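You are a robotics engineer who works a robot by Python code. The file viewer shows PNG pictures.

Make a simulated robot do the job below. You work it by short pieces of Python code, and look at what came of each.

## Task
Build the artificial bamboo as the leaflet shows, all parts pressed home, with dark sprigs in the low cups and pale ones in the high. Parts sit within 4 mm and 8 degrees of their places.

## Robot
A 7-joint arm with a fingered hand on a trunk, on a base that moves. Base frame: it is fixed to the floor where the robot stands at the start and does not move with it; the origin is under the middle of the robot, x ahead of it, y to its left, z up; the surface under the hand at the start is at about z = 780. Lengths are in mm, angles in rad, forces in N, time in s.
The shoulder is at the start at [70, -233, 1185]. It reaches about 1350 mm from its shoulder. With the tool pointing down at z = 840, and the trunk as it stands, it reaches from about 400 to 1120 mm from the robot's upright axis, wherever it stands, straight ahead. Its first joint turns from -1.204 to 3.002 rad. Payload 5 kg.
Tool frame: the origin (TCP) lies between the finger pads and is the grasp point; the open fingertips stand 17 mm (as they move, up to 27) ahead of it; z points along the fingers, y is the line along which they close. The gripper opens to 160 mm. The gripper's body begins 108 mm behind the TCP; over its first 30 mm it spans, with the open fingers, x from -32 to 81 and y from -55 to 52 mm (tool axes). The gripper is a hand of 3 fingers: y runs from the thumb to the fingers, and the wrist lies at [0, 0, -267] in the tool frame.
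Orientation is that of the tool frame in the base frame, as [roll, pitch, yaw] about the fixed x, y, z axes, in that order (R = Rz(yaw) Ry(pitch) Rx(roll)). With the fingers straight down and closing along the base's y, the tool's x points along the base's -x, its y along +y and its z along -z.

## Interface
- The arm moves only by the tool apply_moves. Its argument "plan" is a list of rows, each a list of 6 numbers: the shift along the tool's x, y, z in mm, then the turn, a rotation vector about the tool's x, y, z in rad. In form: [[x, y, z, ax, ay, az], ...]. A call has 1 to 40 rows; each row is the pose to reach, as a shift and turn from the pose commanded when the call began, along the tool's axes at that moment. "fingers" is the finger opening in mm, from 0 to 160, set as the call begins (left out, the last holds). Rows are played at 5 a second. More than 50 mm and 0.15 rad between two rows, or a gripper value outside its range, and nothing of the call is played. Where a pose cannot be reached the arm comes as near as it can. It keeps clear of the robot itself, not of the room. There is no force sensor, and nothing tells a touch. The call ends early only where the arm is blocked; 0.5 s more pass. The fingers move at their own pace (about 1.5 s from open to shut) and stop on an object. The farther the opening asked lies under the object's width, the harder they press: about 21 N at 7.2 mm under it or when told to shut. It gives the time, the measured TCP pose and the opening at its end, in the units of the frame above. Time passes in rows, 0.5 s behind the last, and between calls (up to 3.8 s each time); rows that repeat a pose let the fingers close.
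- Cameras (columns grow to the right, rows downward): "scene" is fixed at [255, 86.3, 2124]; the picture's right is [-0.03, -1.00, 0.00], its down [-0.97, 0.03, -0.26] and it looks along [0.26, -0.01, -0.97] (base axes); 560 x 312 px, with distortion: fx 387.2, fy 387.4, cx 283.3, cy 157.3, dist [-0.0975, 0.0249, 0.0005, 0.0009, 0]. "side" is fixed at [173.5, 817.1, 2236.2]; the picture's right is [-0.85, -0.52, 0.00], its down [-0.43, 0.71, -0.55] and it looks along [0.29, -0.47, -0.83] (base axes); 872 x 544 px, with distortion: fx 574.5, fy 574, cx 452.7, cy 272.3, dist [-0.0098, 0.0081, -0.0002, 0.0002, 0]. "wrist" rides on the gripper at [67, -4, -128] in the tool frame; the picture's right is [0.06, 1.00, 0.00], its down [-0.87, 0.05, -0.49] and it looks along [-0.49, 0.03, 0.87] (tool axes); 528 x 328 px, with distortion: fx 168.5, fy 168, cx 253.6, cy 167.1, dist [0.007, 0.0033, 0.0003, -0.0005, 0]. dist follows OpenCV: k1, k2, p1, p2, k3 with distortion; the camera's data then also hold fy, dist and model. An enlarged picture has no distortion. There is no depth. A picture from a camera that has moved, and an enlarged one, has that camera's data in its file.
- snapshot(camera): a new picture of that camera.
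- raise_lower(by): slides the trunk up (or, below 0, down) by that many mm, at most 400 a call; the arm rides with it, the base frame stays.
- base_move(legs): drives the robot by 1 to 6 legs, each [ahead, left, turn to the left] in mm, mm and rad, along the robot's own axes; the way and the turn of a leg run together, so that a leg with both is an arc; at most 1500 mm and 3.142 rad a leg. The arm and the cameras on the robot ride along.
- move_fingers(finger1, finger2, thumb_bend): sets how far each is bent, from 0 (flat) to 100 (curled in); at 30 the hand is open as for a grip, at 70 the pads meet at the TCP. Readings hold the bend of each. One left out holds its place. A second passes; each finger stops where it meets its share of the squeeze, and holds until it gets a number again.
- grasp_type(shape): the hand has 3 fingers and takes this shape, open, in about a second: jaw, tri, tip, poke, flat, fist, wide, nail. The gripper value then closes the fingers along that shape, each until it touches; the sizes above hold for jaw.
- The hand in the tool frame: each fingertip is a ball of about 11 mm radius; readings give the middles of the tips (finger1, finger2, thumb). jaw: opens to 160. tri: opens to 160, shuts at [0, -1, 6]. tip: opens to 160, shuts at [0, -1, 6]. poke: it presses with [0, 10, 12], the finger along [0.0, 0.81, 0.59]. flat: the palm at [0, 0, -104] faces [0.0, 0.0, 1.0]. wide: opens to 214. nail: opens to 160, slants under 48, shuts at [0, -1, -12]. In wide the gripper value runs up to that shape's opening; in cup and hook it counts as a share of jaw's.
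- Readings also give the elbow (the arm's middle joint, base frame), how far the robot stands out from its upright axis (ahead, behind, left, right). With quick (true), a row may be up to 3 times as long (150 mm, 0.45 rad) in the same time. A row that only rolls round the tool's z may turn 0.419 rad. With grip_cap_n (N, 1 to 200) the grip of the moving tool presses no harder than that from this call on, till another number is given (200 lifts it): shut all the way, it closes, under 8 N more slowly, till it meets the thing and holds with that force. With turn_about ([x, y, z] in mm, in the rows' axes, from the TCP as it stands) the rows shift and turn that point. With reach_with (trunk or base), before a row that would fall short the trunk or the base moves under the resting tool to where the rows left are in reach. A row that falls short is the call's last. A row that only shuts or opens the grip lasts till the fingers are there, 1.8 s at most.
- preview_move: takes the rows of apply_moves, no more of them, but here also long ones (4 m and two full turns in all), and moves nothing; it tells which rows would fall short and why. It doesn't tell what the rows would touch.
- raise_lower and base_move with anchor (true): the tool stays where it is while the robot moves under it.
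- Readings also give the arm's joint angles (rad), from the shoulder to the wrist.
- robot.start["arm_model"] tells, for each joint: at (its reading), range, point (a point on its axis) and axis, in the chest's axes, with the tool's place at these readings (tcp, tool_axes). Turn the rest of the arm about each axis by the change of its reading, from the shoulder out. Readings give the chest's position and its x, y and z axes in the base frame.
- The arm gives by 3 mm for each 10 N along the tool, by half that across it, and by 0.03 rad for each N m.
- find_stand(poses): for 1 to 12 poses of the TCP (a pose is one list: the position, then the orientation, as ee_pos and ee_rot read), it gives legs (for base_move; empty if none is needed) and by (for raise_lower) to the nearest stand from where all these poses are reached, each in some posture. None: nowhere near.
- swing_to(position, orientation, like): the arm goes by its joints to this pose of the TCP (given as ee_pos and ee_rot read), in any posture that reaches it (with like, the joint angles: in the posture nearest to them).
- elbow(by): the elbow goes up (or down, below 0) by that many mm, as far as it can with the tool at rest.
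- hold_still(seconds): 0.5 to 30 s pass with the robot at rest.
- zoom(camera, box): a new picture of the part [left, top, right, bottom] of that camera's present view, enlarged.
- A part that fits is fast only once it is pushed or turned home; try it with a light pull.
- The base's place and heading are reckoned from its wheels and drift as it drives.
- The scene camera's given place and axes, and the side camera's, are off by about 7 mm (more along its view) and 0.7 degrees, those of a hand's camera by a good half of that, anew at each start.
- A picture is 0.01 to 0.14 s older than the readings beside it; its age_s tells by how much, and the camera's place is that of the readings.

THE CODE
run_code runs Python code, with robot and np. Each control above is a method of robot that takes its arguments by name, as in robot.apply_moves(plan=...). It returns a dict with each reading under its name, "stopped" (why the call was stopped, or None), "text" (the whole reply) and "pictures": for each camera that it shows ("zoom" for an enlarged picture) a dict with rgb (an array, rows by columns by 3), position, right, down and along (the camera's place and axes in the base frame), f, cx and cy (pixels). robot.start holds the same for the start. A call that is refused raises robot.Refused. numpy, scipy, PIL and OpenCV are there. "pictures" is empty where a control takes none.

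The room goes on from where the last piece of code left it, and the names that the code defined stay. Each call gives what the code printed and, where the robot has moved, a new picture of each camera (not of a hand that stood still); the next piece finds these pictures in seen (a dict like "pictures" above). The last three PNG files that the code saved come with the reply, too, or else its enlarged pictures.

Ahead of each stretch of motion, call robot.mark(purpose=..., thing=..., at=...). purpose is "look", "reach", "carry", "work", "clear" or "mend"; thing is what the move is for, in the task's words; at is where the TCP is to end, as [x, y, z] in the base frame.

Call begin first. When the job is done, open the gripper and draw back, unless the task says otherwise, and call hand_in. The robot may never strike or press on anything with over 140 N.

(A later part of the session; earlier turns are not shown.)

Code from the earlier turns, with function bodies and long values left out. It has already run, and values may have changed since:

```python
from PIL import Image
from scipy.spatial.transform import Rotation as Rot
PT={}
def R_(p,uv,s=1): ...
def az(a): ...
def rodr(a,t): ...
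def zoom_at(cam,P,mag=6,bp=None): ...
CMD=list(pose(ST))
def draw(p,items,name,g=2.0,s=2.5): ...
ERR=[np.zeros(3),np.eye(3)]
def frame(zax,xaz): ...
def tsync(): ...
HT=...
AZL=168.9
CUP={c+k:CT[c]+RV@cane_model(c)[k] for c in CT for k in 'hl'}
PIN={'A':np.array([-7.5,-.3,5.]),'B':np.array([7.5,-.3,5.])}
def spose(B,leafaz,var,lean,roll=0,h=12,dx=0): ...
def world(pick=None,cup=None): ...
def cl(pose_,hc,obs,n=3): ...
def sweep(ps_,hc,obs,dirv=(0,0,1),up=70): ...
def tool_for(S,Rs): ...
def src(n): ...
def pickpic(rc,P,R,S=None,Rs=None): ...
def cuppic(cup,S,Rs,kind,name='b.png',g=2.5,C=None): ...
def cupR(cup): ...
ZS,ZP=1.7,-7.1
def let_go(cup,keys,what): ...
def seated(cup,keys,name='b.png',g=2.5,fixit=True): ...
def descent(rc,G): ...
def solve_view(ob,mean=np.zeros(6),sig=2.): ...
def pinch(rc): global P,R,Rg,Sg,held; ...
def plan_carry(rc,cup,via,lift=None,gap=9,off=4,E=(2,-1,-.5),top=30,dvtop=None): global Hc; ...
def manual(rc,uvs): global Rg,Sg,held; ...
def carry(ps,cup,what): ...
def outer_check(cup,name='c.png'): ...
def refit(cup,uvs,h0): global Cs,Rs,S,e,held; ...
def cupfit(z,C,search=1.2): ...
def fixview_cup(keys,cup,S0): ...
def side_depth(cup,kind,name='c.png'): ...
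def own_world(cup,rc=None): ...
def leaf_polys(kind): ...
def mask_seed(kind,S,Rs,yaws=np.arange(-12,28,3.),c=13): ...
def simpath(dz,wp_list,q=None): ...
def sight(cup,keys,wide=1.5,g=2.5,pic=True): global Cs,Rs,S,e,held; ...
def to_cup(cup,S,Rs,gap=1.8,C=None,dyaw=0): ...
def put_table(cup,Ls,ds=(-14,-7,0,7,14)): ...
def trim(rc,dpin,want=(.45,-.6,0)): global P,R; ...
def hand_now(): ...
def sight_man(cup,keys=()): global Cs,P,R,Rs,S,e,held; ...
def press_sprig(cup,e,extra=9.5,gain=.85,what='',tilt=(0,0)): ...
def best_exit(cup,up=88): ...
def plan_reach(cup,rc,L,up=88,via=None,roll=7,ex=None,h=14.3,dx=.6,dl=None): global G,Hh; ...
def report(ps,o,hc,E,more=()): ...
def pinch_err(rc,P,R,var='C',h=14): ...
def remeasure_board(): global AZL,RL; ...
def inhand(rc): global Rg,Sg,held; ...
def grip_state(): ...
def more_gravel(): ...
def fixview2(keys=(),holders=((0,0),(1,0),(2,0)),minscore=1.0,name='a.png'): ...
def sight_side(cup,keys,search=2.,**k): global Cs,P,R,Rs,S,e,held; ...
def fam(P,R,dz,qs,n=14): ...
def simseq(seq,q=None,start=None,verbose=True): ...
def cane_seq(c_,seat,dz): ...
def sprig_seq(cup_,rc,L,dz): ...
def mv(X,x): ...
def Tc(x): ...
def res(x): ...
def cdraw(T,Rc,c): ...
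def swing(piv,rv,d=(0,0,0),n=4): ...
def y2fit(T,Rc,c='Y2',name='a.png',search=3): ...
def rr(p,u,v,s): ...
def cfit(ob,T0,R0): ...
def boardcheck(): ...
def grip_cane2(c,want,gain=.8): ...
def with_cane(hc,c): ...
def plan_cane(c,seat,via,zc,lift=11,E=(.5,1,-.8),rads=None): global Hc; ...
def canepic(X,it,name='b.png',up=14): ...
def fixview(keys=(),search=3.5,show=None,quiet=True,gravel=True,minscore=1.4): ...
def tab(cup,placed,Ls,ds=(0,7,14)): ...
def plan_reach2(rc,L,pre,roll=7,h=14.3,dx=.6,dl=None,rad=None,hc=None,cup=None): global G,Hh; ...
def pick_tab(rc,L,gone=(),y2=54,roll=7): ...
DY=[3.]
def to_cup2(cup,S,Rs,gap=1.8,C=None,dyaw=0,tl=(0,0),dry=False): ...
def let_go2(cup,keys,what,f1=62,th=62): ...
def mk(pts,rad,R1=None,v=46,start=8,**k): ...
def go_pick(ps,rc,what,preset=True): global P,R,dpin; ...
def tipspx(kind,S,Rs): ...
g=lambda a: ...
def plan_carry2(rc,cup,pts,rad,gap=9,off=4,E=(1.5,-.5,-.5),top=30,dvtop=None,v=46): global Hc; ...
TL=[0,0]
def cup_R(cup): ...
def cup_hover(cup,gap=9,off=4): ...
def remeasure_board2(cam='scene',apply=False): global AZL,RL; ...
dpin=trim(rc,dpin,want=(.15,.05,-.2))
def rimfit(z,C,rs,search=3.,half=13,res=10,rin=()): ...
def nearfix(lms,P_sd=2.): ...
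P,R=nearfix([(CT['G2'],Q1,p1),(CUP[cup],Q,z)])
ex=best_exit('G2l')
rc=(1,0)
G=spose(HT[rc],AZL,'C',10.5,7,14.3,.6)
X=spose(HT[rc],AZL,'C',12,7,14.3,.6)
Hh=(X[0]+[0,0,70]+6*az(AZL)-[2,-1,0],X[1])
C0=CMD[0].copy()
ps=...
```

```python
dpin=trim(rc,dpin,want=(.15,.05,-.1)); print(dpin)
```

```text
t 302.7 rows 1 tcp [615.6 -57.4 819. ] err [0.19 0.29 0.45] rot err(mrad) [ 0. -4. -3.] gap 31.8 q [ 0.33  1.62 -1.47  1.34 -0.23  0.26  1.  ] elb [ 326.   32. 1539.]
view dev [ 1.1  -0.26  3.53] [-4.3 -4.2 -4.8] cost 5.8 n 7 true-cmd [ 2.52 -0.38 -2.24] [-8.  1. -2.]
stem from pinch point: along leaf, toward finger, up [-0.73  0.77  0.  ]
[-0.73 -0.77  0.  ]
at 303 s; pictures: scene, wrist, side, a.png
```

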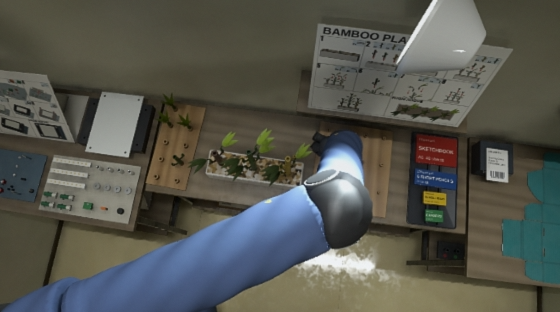

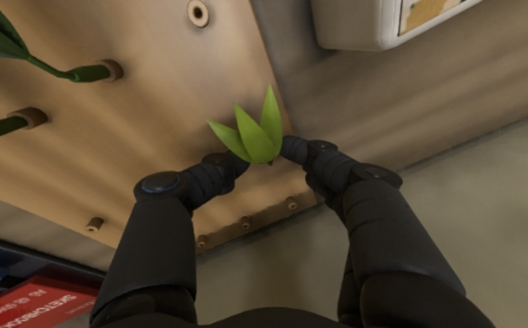

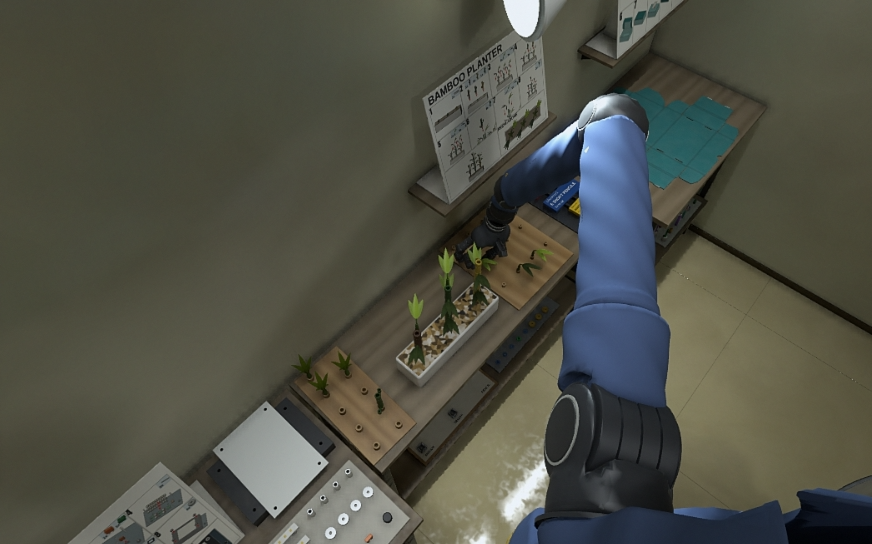

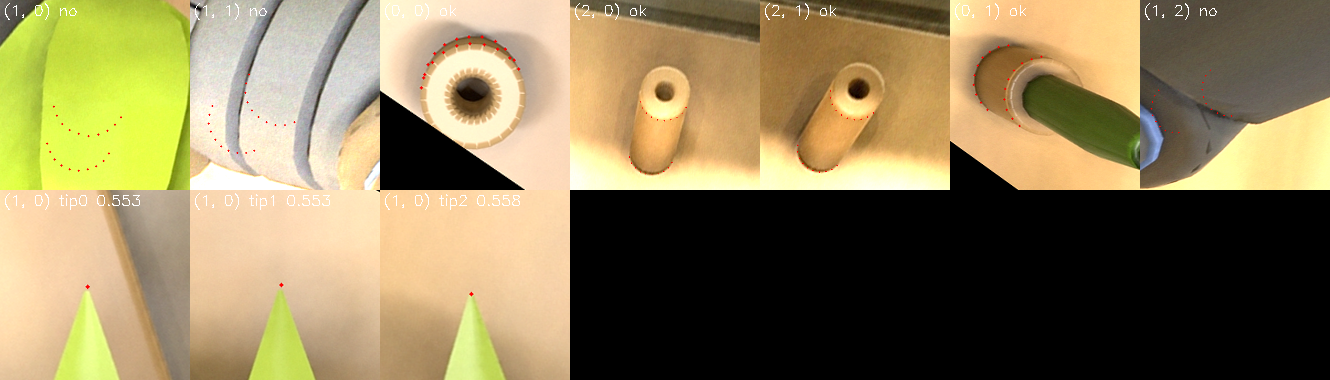

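```python
dpin=trim(rc,dpin,want=(.05,-.05,0)); print(dpin)
```

```text
t 303.1 rows 1 tcp [615.8 -57.1 819. ] err [-0.42  0.08  0.45] rot err(mrad) [ 0. -4. -3.] gap 31.8 q [ 0.33  1.62 -1.47  1.35 -0.23  0.26  1.  ] elb [ 326.   32. 1539.]
view dev [ 1.21 -0.3   3.48] [-4.5 -5.3 -5. ] cost 3.5 n 6 true-cmd [ 1.84 -0.49 -2.23] [-8.  2. -2.]
stem from pinch point: along leaf, toward finger, up [-0.67  0.36 -0.01]
[-0.67 -0.36 -0.01]
at 303 s; pictures: scene, wrist, side, a.png
```

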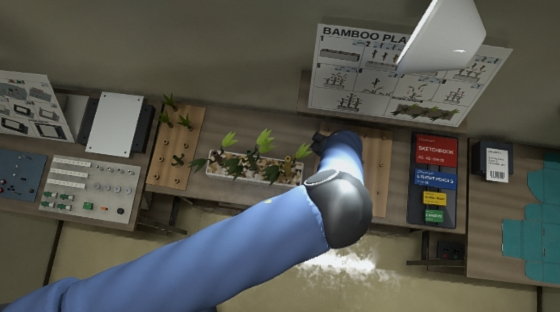

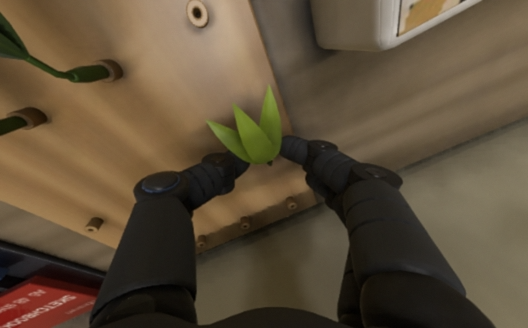

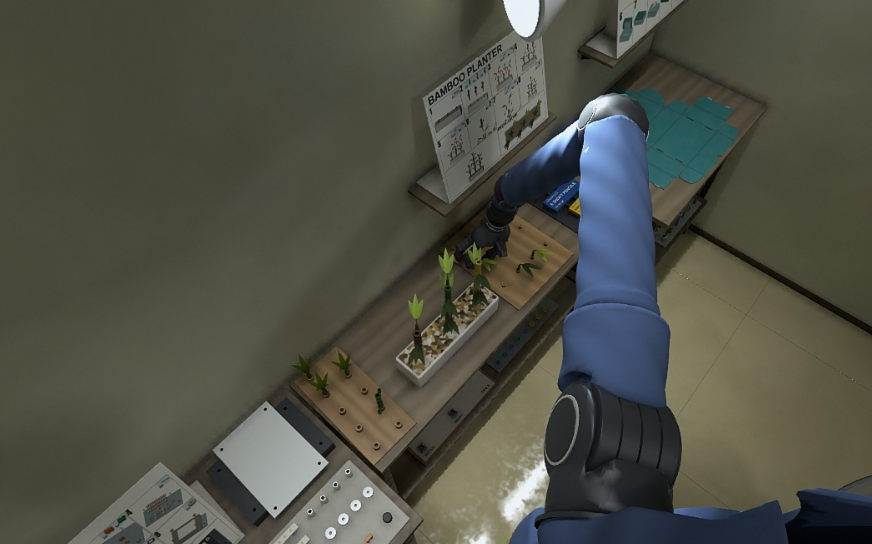

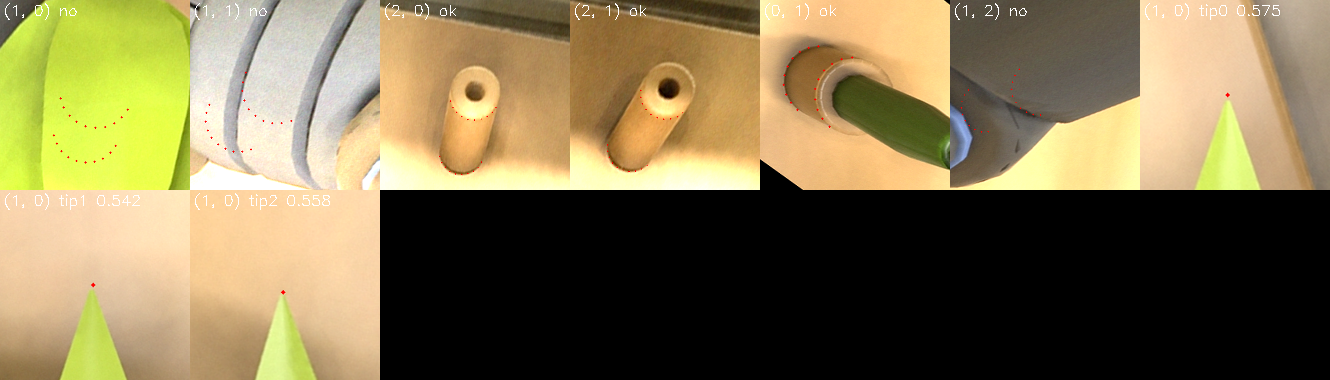

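```python
pinch(rc)
```

```text
bend [68.0, 48.0, 74.0] tips [[14.3, 17.5, 2.4], [-15.4, 55.1, 6.7], [-0.3, 0.0, 0.6]] gap 8.8
view dev [-2.28  0.1   2.63] [-0.3 -1.7 -7.6] cost 4.5 n 4 true-cmd [-0.62 -2.6  -2.7 ] [-5.  4.  3.]
mask seed [11.9 -2.4  3. ] -8.8
resid [('tip0', 0.05), ('tip1', 0.23), ('tip2', 0.33), ('pt', 0.15)] seat [617.59 -49.19 797.79] tilt [0.9  3.22] yaw -177.8 peg sd [0.35 0.31 0.61]
held [ 7.09  6.39 18.75] roll 13.3
pinch line ahead of stem 1.9 height 17.3 tips in sprig axes [  1.54 -11.2   17.75] [ 2.37 11.63 16.84]
at 304 s; pictures: scene, wrist, side, a.png, b.png
```

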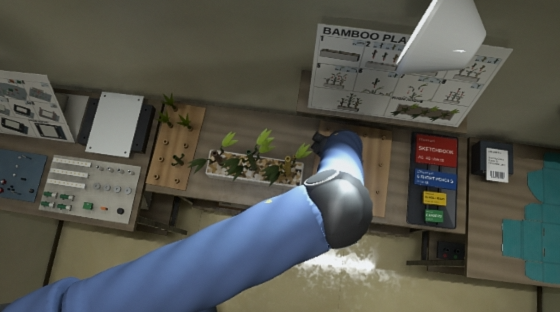

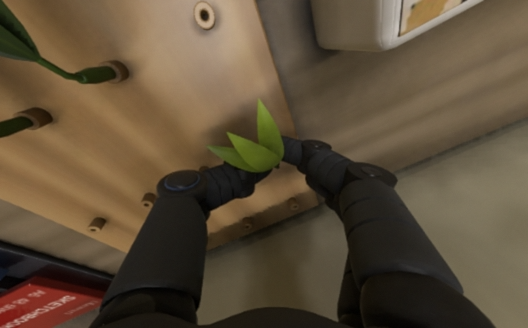

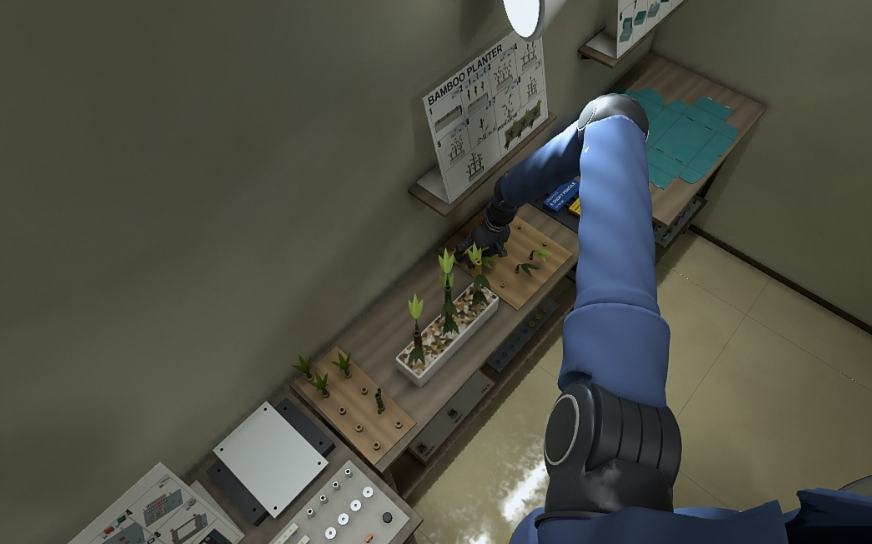

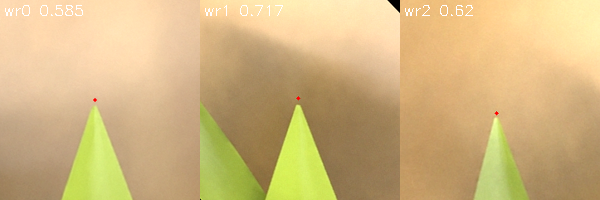

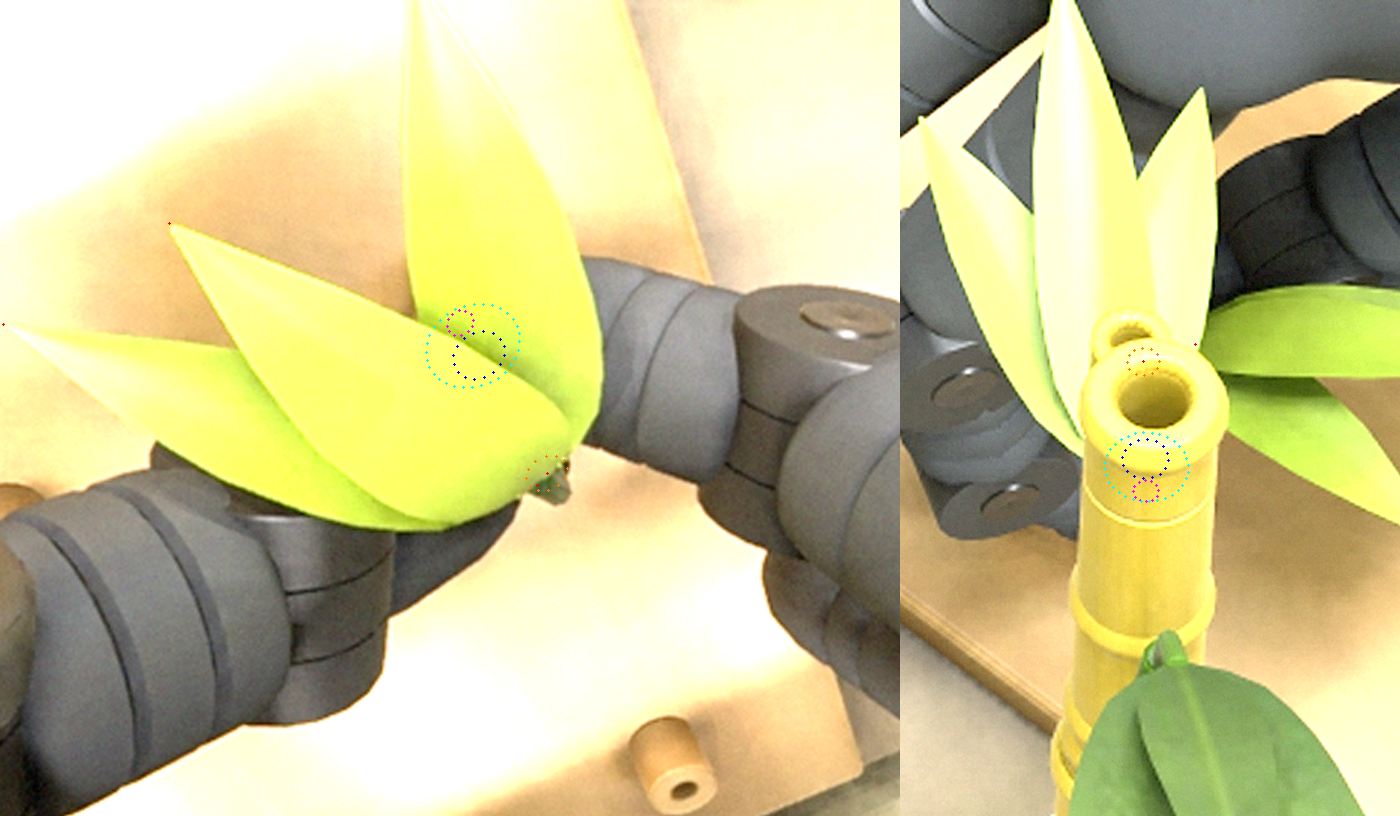

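```python
cup='Y2h'; DY[0]=0; TL[:]=[0,-1]; C0=CMD[0].copy()
for pts,rad in (([(C0+[0,-2,55],0),(C0+[-30,-30,115],0),((520,-100,1060),.35),((535,10,1090),.9)],[15,30,60,50]),
                ([(C0+[0,-2,45],0),(C0+[-35,-35,110],.05),((525,-85,1065),.5),((540,20,1088),.95)],[15,30,60,50])):
    ps=plan_carry2(rc,cup,pts,rad,top=28,dvtop=(0,-4,0))
```

```text
23 rows [('board', (5.9, 'sprig', 0)), ('shelf', (12.7, 'th', 20)), ('Y2', (14.9, 'f2t', 22)), ('Y1h', (22.1, 'palm', 2)), ('Y2l', (23.6, 'f2t', 22)), ('planter', (54.7, 'f1', 0))]
('arm clearance', 17, 2, 'q end', array([-0.51,  2.15, -0.79,  1.73, -0.28,  0.54, -0.77]), 'marg', 0.39)
every row is in reach
at the seat [('shelf', 7.0, 'palm'), ('Y2', 9.2, 'f1t'), ('Y2l', 12.4, 'f2t')] lean 13.5 arm (15, 22)
23 rows [('board', (5.8, 'sprig', 0)), ('shelf', (12.6, 'th', 20)), ('Y2', (14.9, 'f2t', 22)), ('Y1h', (23.4, 'palm', 1)), ('Y2l', (23.6, 'f2t', 22)), ('planter', (54.7, 'f1', 0))]
('arm clearance', 16, 13, 'q end', array([-0.48,  2.13, -0.79,  1.73, -0.33,  0.53, -0.8 ]), 'marg', 0.4)
every row is in reach
at the seat [('shelf', 7.0, 'palm'), ('Y2', 9.2, 'f1t'), ('Y2l', 12.4, 'f2t')] lean 13.5 arm (15, 22)
at 304 s; pictures: scene, wrist, side
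```

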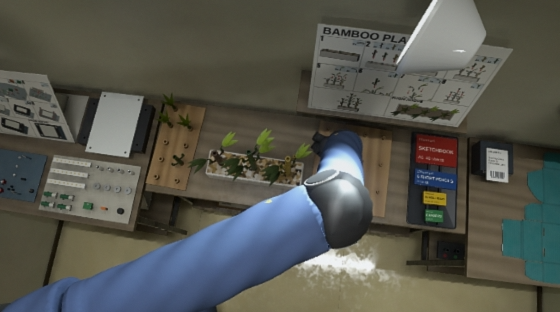

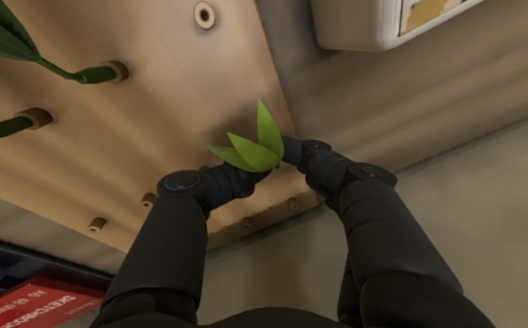

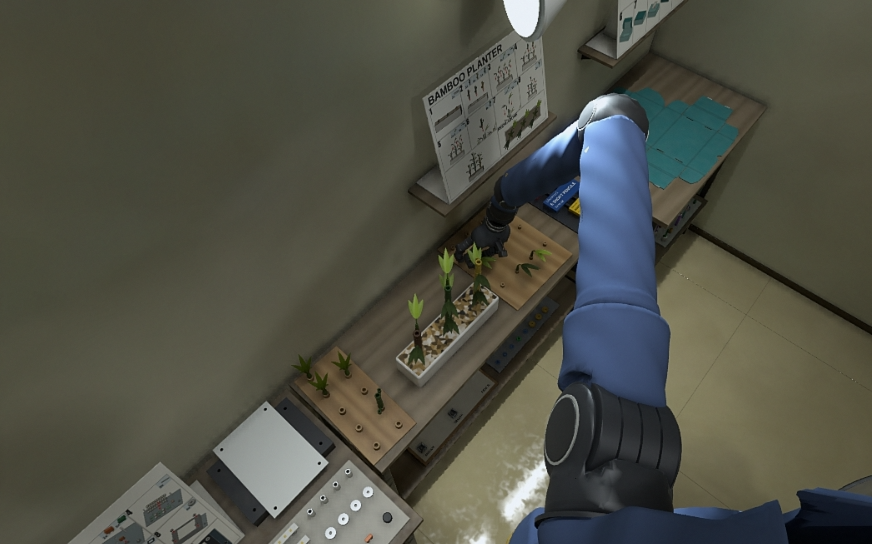

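```python
TL[:]=[0,-2.5]
pts=[(C0+[-1,-2,45],0),(C0+[-38,-32,110],.03),((510,-90,1060),.45),((530,15,1088),.95)]
ps=plan_carry2(rc,cup,pts,[15,30,60,50],top=26,dvtop=(-4,-4,0))
o={k:v for k,v in world(None,cup).items() if isinstance(k,str)}
for tl in ((0,-2),(0,-3),(1,-2),(-1,-2),(2,-2),(-2,-2)):
    Rd=cupR(cup)@Rot.from_rotvec(np.radians([tl[0],tl[1],0])).as_matrix(); T_=tool_for(CUP[cup]-[0,0,ZS],Rd); print(tl,sweep((T_[0]-[0,0,9],T_[1]),hand_now(),o,up=28))
```

```text
24 rows [('board', (5.7, 'sprig', 0)), ('Y2', (14.4, 'f2t', 23)), ('shelf', (15.8, 'th', 23)), ('Y2l', (22.3, 'f2t', 23)), ('Y1h', (22.9, 'palm', 2)), ('planter', (54.7, 'f1', 0))]
('arm clearance', 18, 1, 'q end', array([-0.48,  2.14, -0.8 ,  1.75, -0.31,  0.49, -0.78]), 'marg', 0.39)
every row is in reach
at the seat [('shelf', 7.0, 'palm'), ('Y2', 9.2, 'f1t'), ('Y2l', 12.4, 'f2t')] lean 13.5 arm (15, 22)
(0, -2) [('shelf', 5.3, 'palm'), ('Y2', 5.7, 'f1'), ('Y2l', 8.9, 'f2t')]
(0, -3) [('Y2', 5.3, 'f1'), ('shelf', 7.2, 'palm'), ('Y2l', 8.6, 'f2t')]
(1, -2) [('Y2', 6.1, 'f1'), ('shelf', 7.3, 'palm'), ('Y2l', 9.2, 'f2t')]
(-1, -2) [('shelf', 3.4, 'palm'), ('Y2', 5.3, 'f1'), ('Y2l', 8.7, 'f2t')]
(2, -2) [('Y2', 6.5, 'f1'), ('shelf', 9.2, 'palm'), ('Y2l', 9.5, 'f2t')]
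(-2, -2) [('shelf', 1.4, 'palm'), ('Y2', 4.9, 'f1'), ('Y2l', 8.4, 'f2t')]
at 304 s; pictures: scene, wrist, side
```

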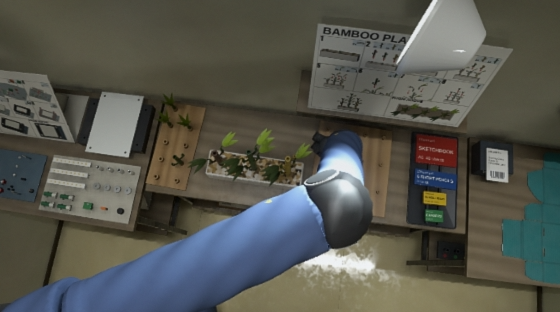

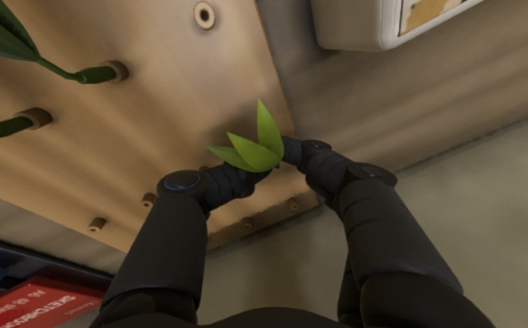

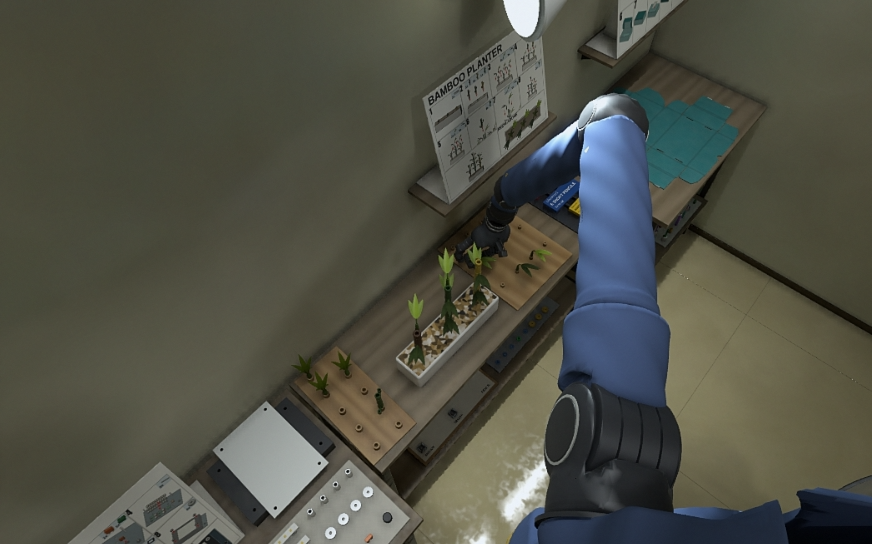

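```python
TL[:]=[1.5,-2.5]
ps=plan_carry2(rc,cup,pts,[15,30,60,50],top=26,dvtop=(-4,-4,0))
carry(ps,cup,'pale sprig to the high cup of the upper yellow cane')
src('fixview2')
sight_side(cup,['G2t','B1t','Y2t'],search=4.)
```

```text
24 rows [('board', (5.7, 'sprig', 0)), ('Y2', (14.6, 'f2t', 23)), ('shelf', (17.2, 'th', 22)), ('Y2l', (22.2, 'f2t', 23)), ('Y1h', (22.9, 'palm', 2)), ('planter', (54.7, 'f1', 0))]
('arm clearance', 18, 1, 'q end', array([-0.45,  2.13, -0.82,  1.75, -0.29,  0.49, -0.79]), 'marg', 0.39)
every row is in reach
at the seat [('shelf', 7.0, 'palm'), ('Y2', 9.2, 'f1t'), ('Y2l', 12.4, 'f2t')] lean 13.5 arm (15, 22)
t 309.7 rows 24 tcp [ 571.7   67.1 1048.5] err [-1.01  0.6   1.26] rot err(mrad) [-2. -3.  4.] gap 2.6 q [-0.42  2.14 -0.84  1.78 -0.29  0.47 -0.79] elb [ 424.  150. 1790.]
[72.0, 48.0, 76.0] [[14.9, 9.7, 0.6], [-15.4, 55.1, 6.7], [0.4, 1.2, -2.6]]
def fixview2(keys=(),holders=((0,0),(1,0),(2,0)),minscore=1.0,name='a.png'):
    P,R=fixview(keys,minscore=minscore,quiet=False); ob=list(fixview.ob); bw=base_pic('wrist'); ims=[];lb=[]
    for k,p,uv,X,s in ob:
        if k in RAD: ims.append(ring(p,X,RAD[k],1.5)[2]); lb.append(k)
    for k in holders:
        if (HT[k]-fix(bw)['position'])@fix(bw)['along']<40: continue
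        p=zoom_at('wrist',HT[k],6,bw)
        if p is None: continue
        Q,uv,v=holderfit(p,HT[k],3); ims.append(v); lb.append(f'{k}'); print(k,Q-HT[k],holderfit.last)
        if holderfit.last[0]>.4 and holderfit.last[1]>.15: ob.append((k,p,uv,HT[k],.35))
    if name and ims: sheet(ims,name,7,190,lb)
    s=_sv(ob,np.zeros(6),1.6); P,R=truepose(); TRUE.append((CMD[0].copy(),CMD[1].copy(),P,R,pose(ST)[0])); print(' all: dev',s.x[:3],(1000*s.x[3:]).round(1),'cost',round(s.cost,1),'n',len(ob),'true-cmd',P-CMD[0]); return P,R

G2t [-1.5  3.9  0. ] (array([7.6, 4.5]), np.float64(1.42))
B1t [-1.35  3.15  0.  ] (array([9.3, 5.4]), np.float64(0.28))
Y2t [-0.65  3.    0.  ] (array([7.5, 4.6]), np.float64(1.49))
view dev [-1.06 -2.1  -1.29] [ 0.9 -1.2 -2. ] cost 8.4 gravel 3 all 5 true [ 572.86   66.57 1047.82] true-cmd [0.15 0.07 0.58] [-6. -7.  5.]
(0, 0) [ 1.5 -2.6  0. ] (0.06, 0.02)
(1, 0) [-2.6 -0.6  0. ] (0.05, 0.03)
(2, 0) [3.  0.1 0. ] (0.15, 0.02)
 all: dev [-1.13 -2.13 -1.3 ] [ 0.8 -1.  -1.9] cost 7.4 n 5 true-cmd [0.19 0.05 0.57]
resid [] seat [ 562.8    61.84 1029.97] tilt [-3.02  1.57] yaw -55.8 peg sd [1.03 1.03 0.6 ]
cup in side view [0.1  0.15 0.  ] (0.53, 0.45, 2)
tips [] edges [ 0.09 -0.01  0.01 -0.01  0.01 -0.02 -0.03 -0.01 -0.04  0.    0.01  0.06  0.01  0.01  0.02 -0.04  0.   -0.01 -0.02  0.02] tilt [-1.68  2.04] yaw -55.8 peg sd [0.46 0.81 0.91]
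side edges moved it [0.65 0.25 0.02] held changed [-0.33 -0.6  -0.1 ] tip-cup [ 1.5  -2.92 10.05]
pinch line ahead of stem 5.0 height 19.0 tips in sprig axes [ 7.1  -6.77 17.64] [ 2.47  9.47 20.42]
at 310 s; pictures: scene, wrist, side, a.png, b.png
```

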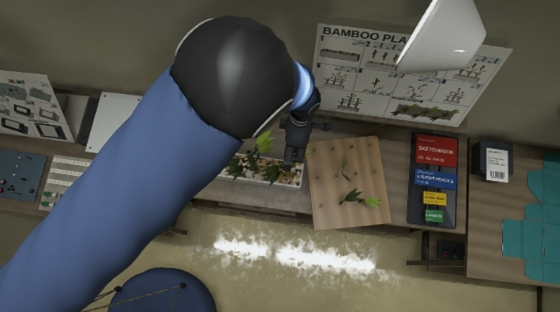

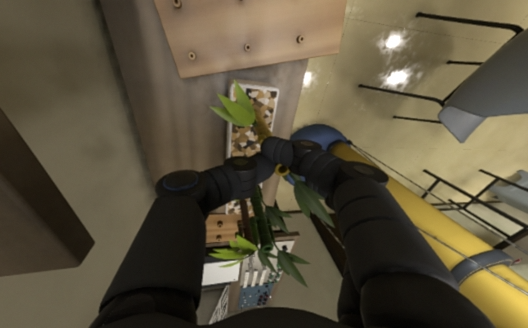

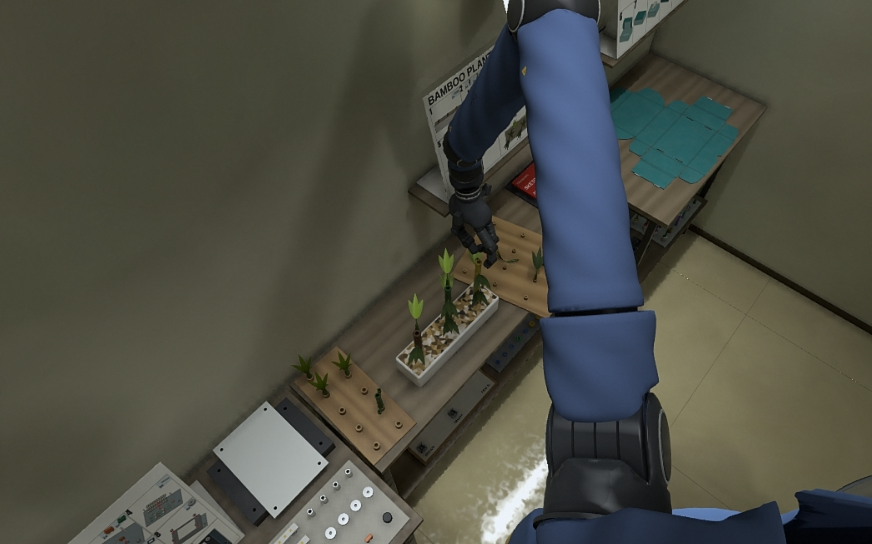

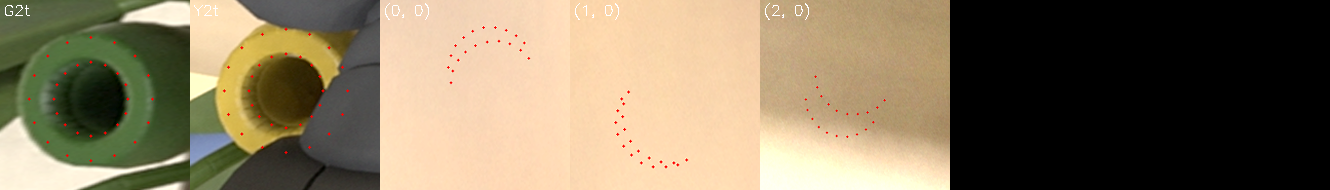

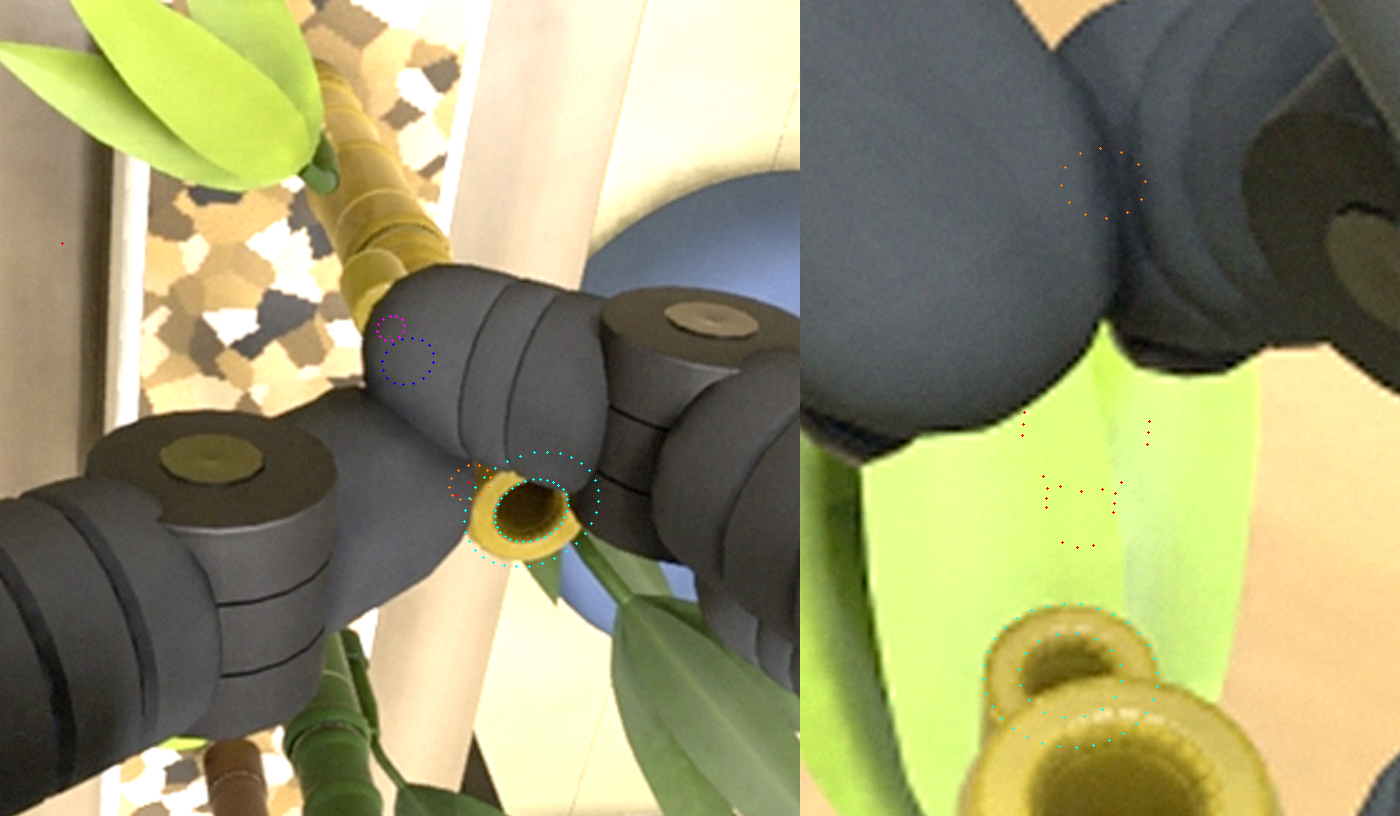

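```python
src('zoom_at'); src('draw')
ims=[]
for cam,mag in (('scene',5),('side',6)):
    q=zoom_at(cam,np.array([580,-110,790.]),mag); ims.append(q)
    Image.fromarray(draw(q,[],None,1.5,2.4 if cam=='scene' else 1.6)).save(f'{cam}_z.png')
q=zoom_at('wrist',np.array([580,-40,790.]),2.0)
if q is not None: Image.fromarray(draw(q,[],None,1.5,2.4)).save('w_z.png')
```

```text
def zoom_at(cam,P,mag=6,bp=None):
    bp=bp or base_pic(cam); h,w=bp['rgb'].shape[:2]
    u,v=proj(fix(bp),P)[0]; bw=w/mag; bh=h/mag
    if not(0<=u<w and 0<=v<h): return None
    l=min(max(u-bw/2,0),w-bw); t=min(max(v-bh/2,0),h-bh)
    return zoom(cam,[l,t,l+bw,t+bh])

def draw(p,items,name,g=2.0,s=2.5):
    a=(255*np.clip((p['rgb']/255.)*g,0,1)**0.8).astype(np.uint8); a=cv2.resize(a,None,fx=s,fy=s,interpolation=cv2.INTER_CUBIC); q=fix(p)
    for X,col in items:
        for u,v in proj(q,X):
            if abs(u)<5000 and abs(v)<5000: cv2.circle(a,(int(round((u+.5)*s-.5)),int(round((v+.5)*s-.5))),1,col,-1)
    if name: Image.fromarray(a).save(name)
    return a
at 310 s; pictures: scene_z.png, side_z.png, w_z.png
```

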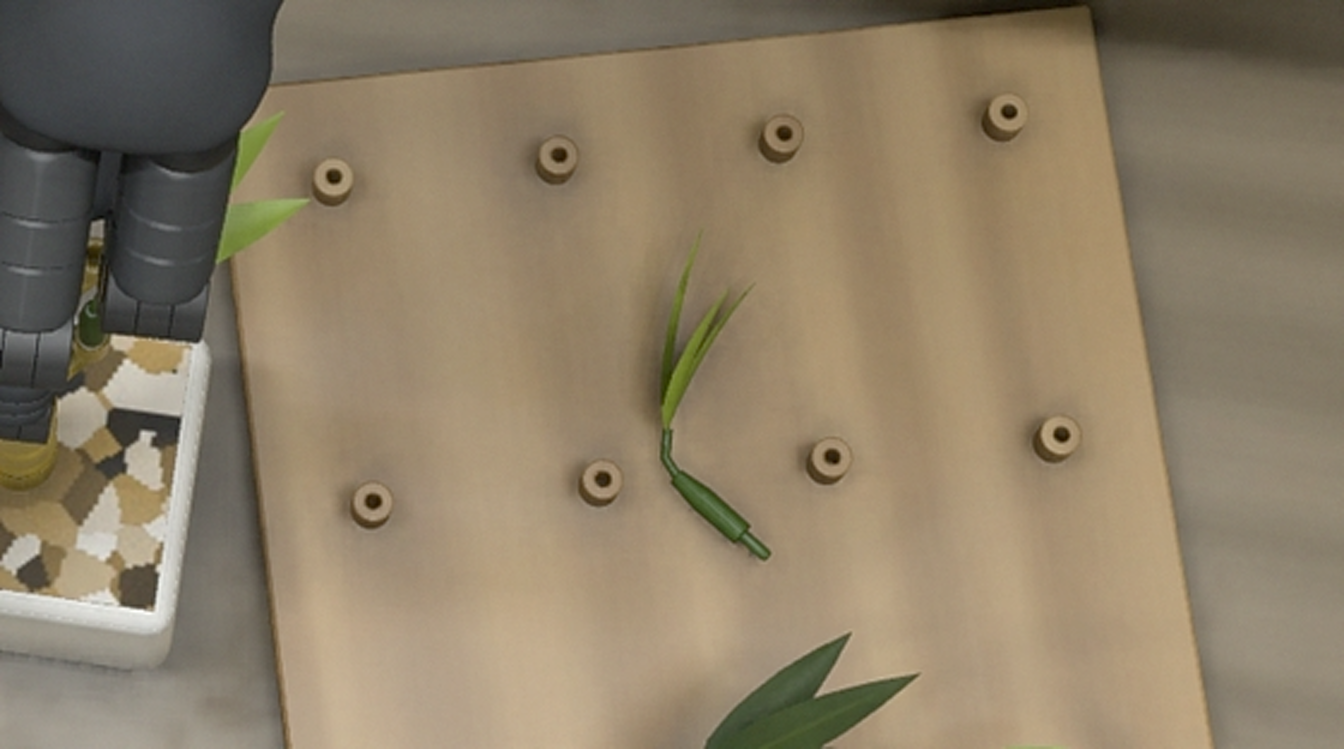

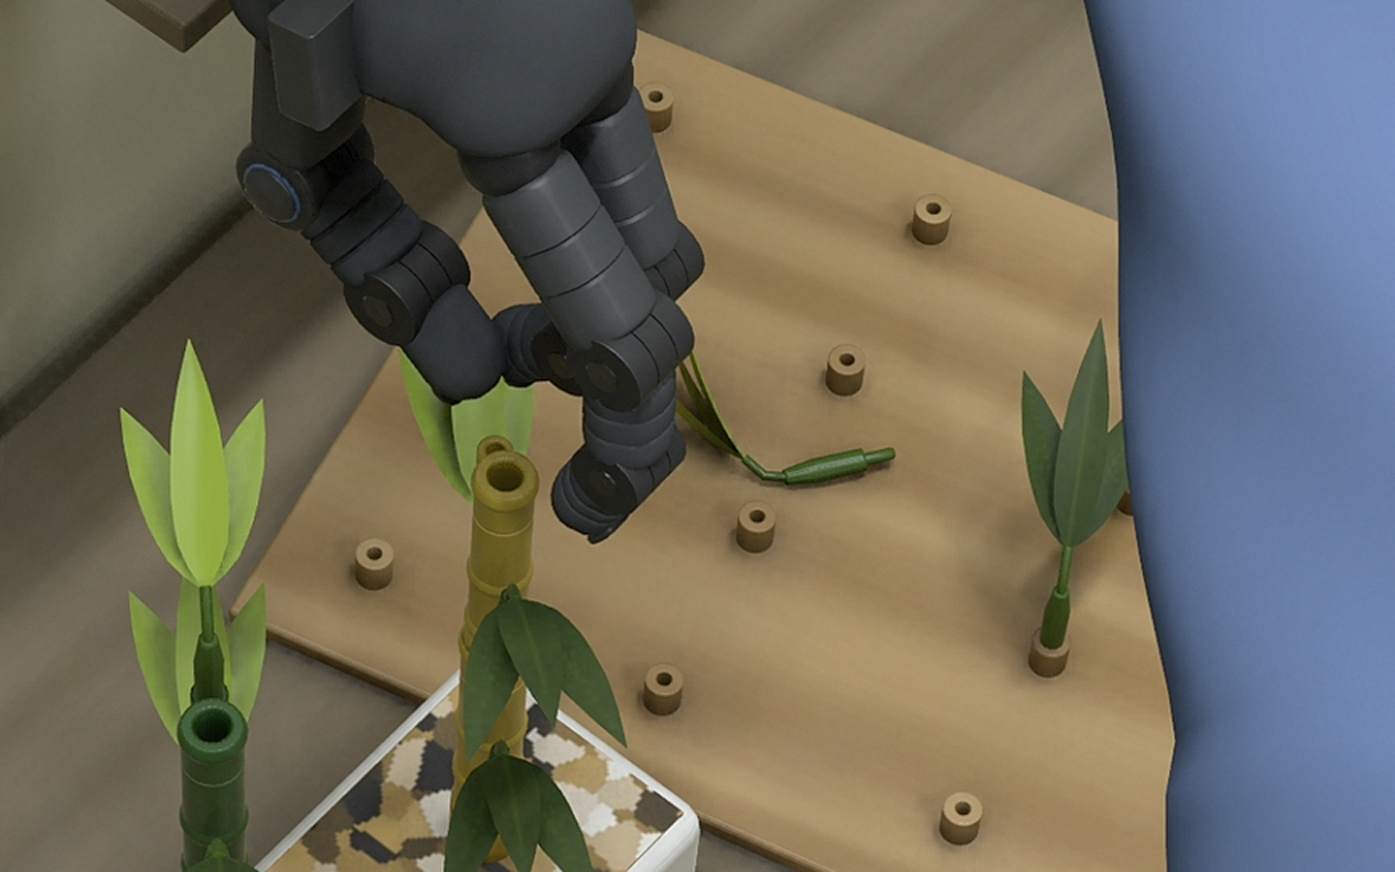

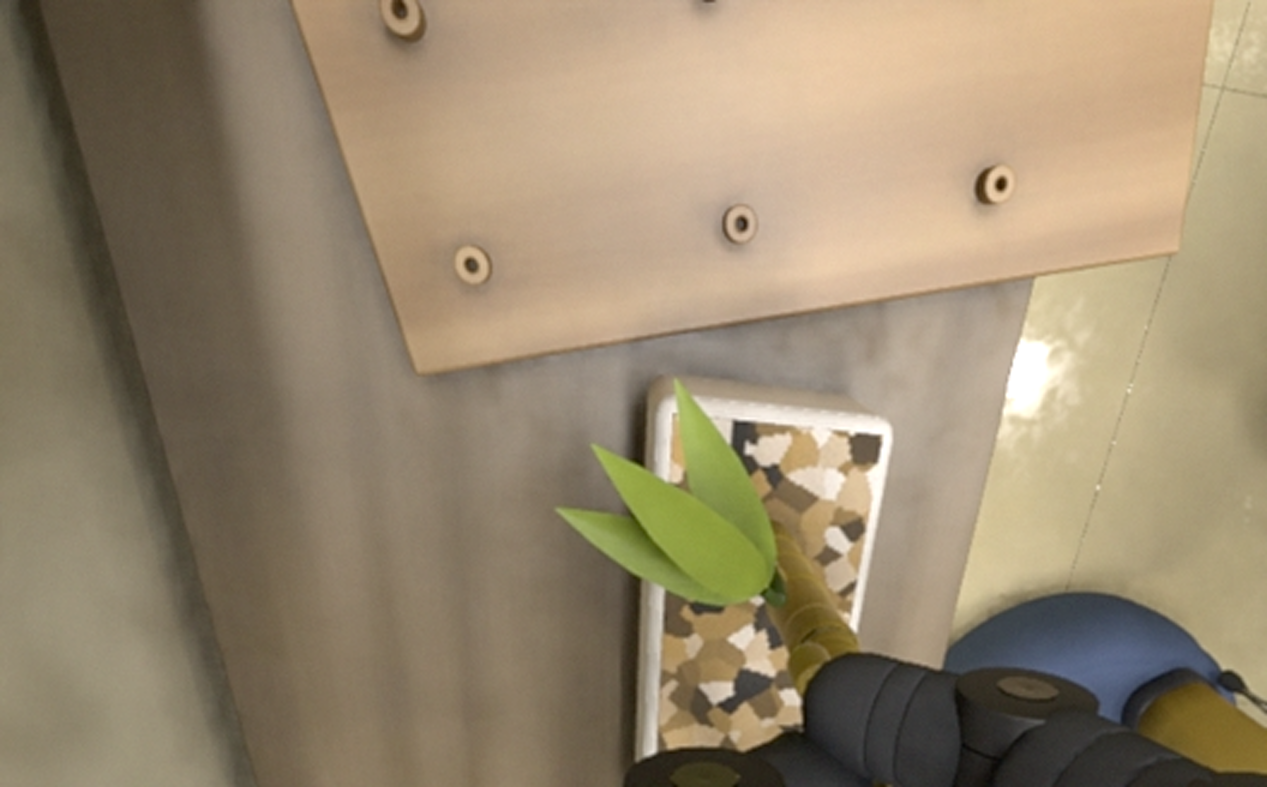

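```python
qs,qd=ims
def onz(r,z): o,d=r; return o+d*((z-o[2])/d[2])
px={(2,0):(333,177),(2,1):(558,155),(2,2):(783,133),(2,3):(1007,111),(1,0):(373,500),(1,1):(602,479),(1,2):(831,456),(1,3):(1060,434)}
Qn={k:onz(R_(qs,uv,2.4),797.3) for k,uv in px.items()}
HTold={k:v.copy() for k,v in HT.items()}; AZLold=AZL
def rigid(A,B):
    A=np.array(A)[:,:2];B=np.array(B)[:,:2]; a=A-A.mean(0); b=B-B.mean(0); th=np.arctan2((a[:,0]*b[:,1]-a[:,1]*b[:,0]).sum(),(a*b).sum()); Rz=rodr([0,0,1],th); t=np.r_[B.mean(0),0]-Rz@np.r_[A.mean(0),0]; return th,Rz,t
th,Rz,t=rigid([HT[k] for k in Qn],list(Qn.values()))
for k in HT: HT[k]=Rz@HT[k]+t
AZL+=np.degrees(th); RL=frame([0,0,1],AZL); ctr=np.mean(list(HT.values()),0)
remeasure_board2(apply=True)
print('turned',AZL-AZLold,'centre moved',np.mean(list(HT.values()),0)-np.mean(list(HTold.values()),0))
print({k:v.round(1) for k,v in HT.items()})
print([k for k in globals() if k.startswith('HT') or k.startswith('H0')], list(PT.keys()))
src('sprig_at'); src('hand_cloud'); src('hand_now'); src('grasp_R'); print(PIN)
```

```text
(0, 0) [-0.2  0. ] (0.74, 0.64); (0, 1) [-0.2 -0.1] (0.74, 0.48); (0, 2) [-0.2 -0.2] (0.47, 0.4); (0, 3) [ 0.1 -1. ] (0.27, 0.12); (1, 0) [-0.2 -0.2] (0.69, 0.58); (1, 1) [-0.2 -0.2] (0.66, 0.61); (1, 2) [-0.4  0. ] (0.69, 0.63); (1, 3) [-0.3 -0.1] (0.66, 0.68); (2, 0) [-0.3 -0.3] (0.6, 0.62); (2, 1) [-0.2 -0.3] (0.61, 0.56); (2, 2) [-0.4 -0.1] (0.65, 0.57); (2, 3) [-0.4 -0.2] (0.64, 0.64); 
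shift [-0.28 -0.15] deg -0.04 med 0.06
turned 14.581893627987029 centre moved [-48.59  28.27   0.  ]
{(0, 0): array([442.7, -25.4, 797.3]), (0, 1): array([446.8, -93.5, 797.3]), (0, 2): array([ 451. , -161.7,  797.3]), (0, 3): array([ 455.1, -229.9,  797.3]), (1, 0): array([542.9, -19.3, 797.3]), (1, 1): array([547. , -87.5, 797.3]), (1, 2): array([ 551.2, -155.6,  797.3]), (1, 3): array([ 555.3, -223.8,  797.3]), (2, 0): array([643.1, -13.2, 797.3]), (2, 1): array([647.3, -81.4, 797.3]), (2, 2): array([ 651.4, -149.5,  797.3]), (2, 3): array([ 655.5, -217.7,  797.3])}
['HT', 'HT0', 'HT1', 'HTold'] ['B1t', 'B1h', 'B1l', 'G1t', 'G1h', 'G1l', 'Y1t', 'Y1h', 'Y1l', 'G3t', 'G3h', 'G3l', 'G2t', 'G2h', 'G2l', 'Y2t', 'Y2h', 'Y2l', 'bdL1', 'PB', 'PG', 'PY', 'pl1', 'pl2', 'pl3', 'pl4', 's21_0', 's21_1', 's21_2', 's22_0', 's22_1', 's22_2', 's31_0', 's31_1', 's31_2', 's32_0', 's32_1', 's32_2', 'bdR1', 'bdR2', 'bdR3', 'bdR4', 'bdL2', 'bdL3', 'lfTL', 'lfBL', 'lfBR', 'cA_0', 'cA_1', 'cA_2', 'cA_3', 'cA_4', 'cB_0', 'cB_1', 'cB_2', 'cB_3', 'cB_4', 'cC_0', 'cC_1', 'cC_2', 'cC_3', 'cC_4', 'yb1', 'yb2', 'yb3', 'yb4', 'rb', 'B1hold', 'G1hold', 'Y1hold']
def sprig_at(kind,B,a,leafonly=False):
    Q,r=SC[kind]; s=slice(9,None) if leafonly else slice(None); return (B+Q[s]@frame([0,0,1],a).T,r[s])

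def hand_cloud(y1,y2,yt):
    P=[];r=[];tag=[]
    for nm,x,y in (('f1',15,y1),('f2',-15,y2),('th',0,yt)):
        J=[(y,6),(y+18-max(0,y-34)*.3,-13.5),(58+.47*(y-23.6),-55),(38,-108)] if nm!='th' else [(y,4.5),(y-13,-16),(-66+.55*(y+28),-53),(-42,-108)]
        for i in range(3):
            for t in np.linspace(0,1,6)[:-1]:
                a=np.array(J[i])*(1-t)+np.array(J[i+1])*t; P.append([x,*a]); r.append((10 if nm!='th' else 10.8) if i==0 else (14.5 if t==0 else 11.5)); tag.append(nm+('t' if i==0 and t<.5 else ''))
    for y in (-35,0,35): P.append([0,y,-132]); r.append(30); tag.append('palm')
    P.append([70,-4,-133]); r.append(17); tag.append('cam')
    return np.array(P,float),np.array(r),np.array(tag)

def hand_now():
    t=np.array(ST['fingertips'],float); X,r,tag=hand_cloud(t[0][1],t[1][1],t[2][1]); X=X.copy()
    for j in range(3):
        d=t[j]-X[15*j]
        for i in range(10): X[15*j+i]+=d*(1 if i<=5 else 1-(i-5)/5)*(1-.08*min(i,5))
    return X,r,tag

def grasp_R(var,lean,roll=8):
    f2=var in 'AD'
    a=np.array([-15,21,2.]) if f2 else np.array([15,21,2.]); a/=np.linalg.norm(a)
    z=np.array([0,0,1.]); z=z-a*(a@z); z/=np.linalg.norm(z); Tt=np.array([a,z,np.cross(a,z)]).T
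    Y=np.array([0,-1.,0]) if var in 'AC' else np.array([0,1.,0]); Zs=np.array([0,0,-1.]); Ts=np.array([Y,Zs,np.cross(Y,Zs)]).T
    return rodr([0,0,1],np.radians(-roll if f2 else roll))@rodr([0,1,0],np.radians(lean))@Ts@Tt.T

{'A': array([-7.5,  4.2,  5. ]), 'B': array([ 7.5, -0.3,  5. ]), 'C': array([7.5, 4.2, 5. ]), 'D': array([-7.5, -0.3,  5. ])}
at 310 s; pictures: c.png
```

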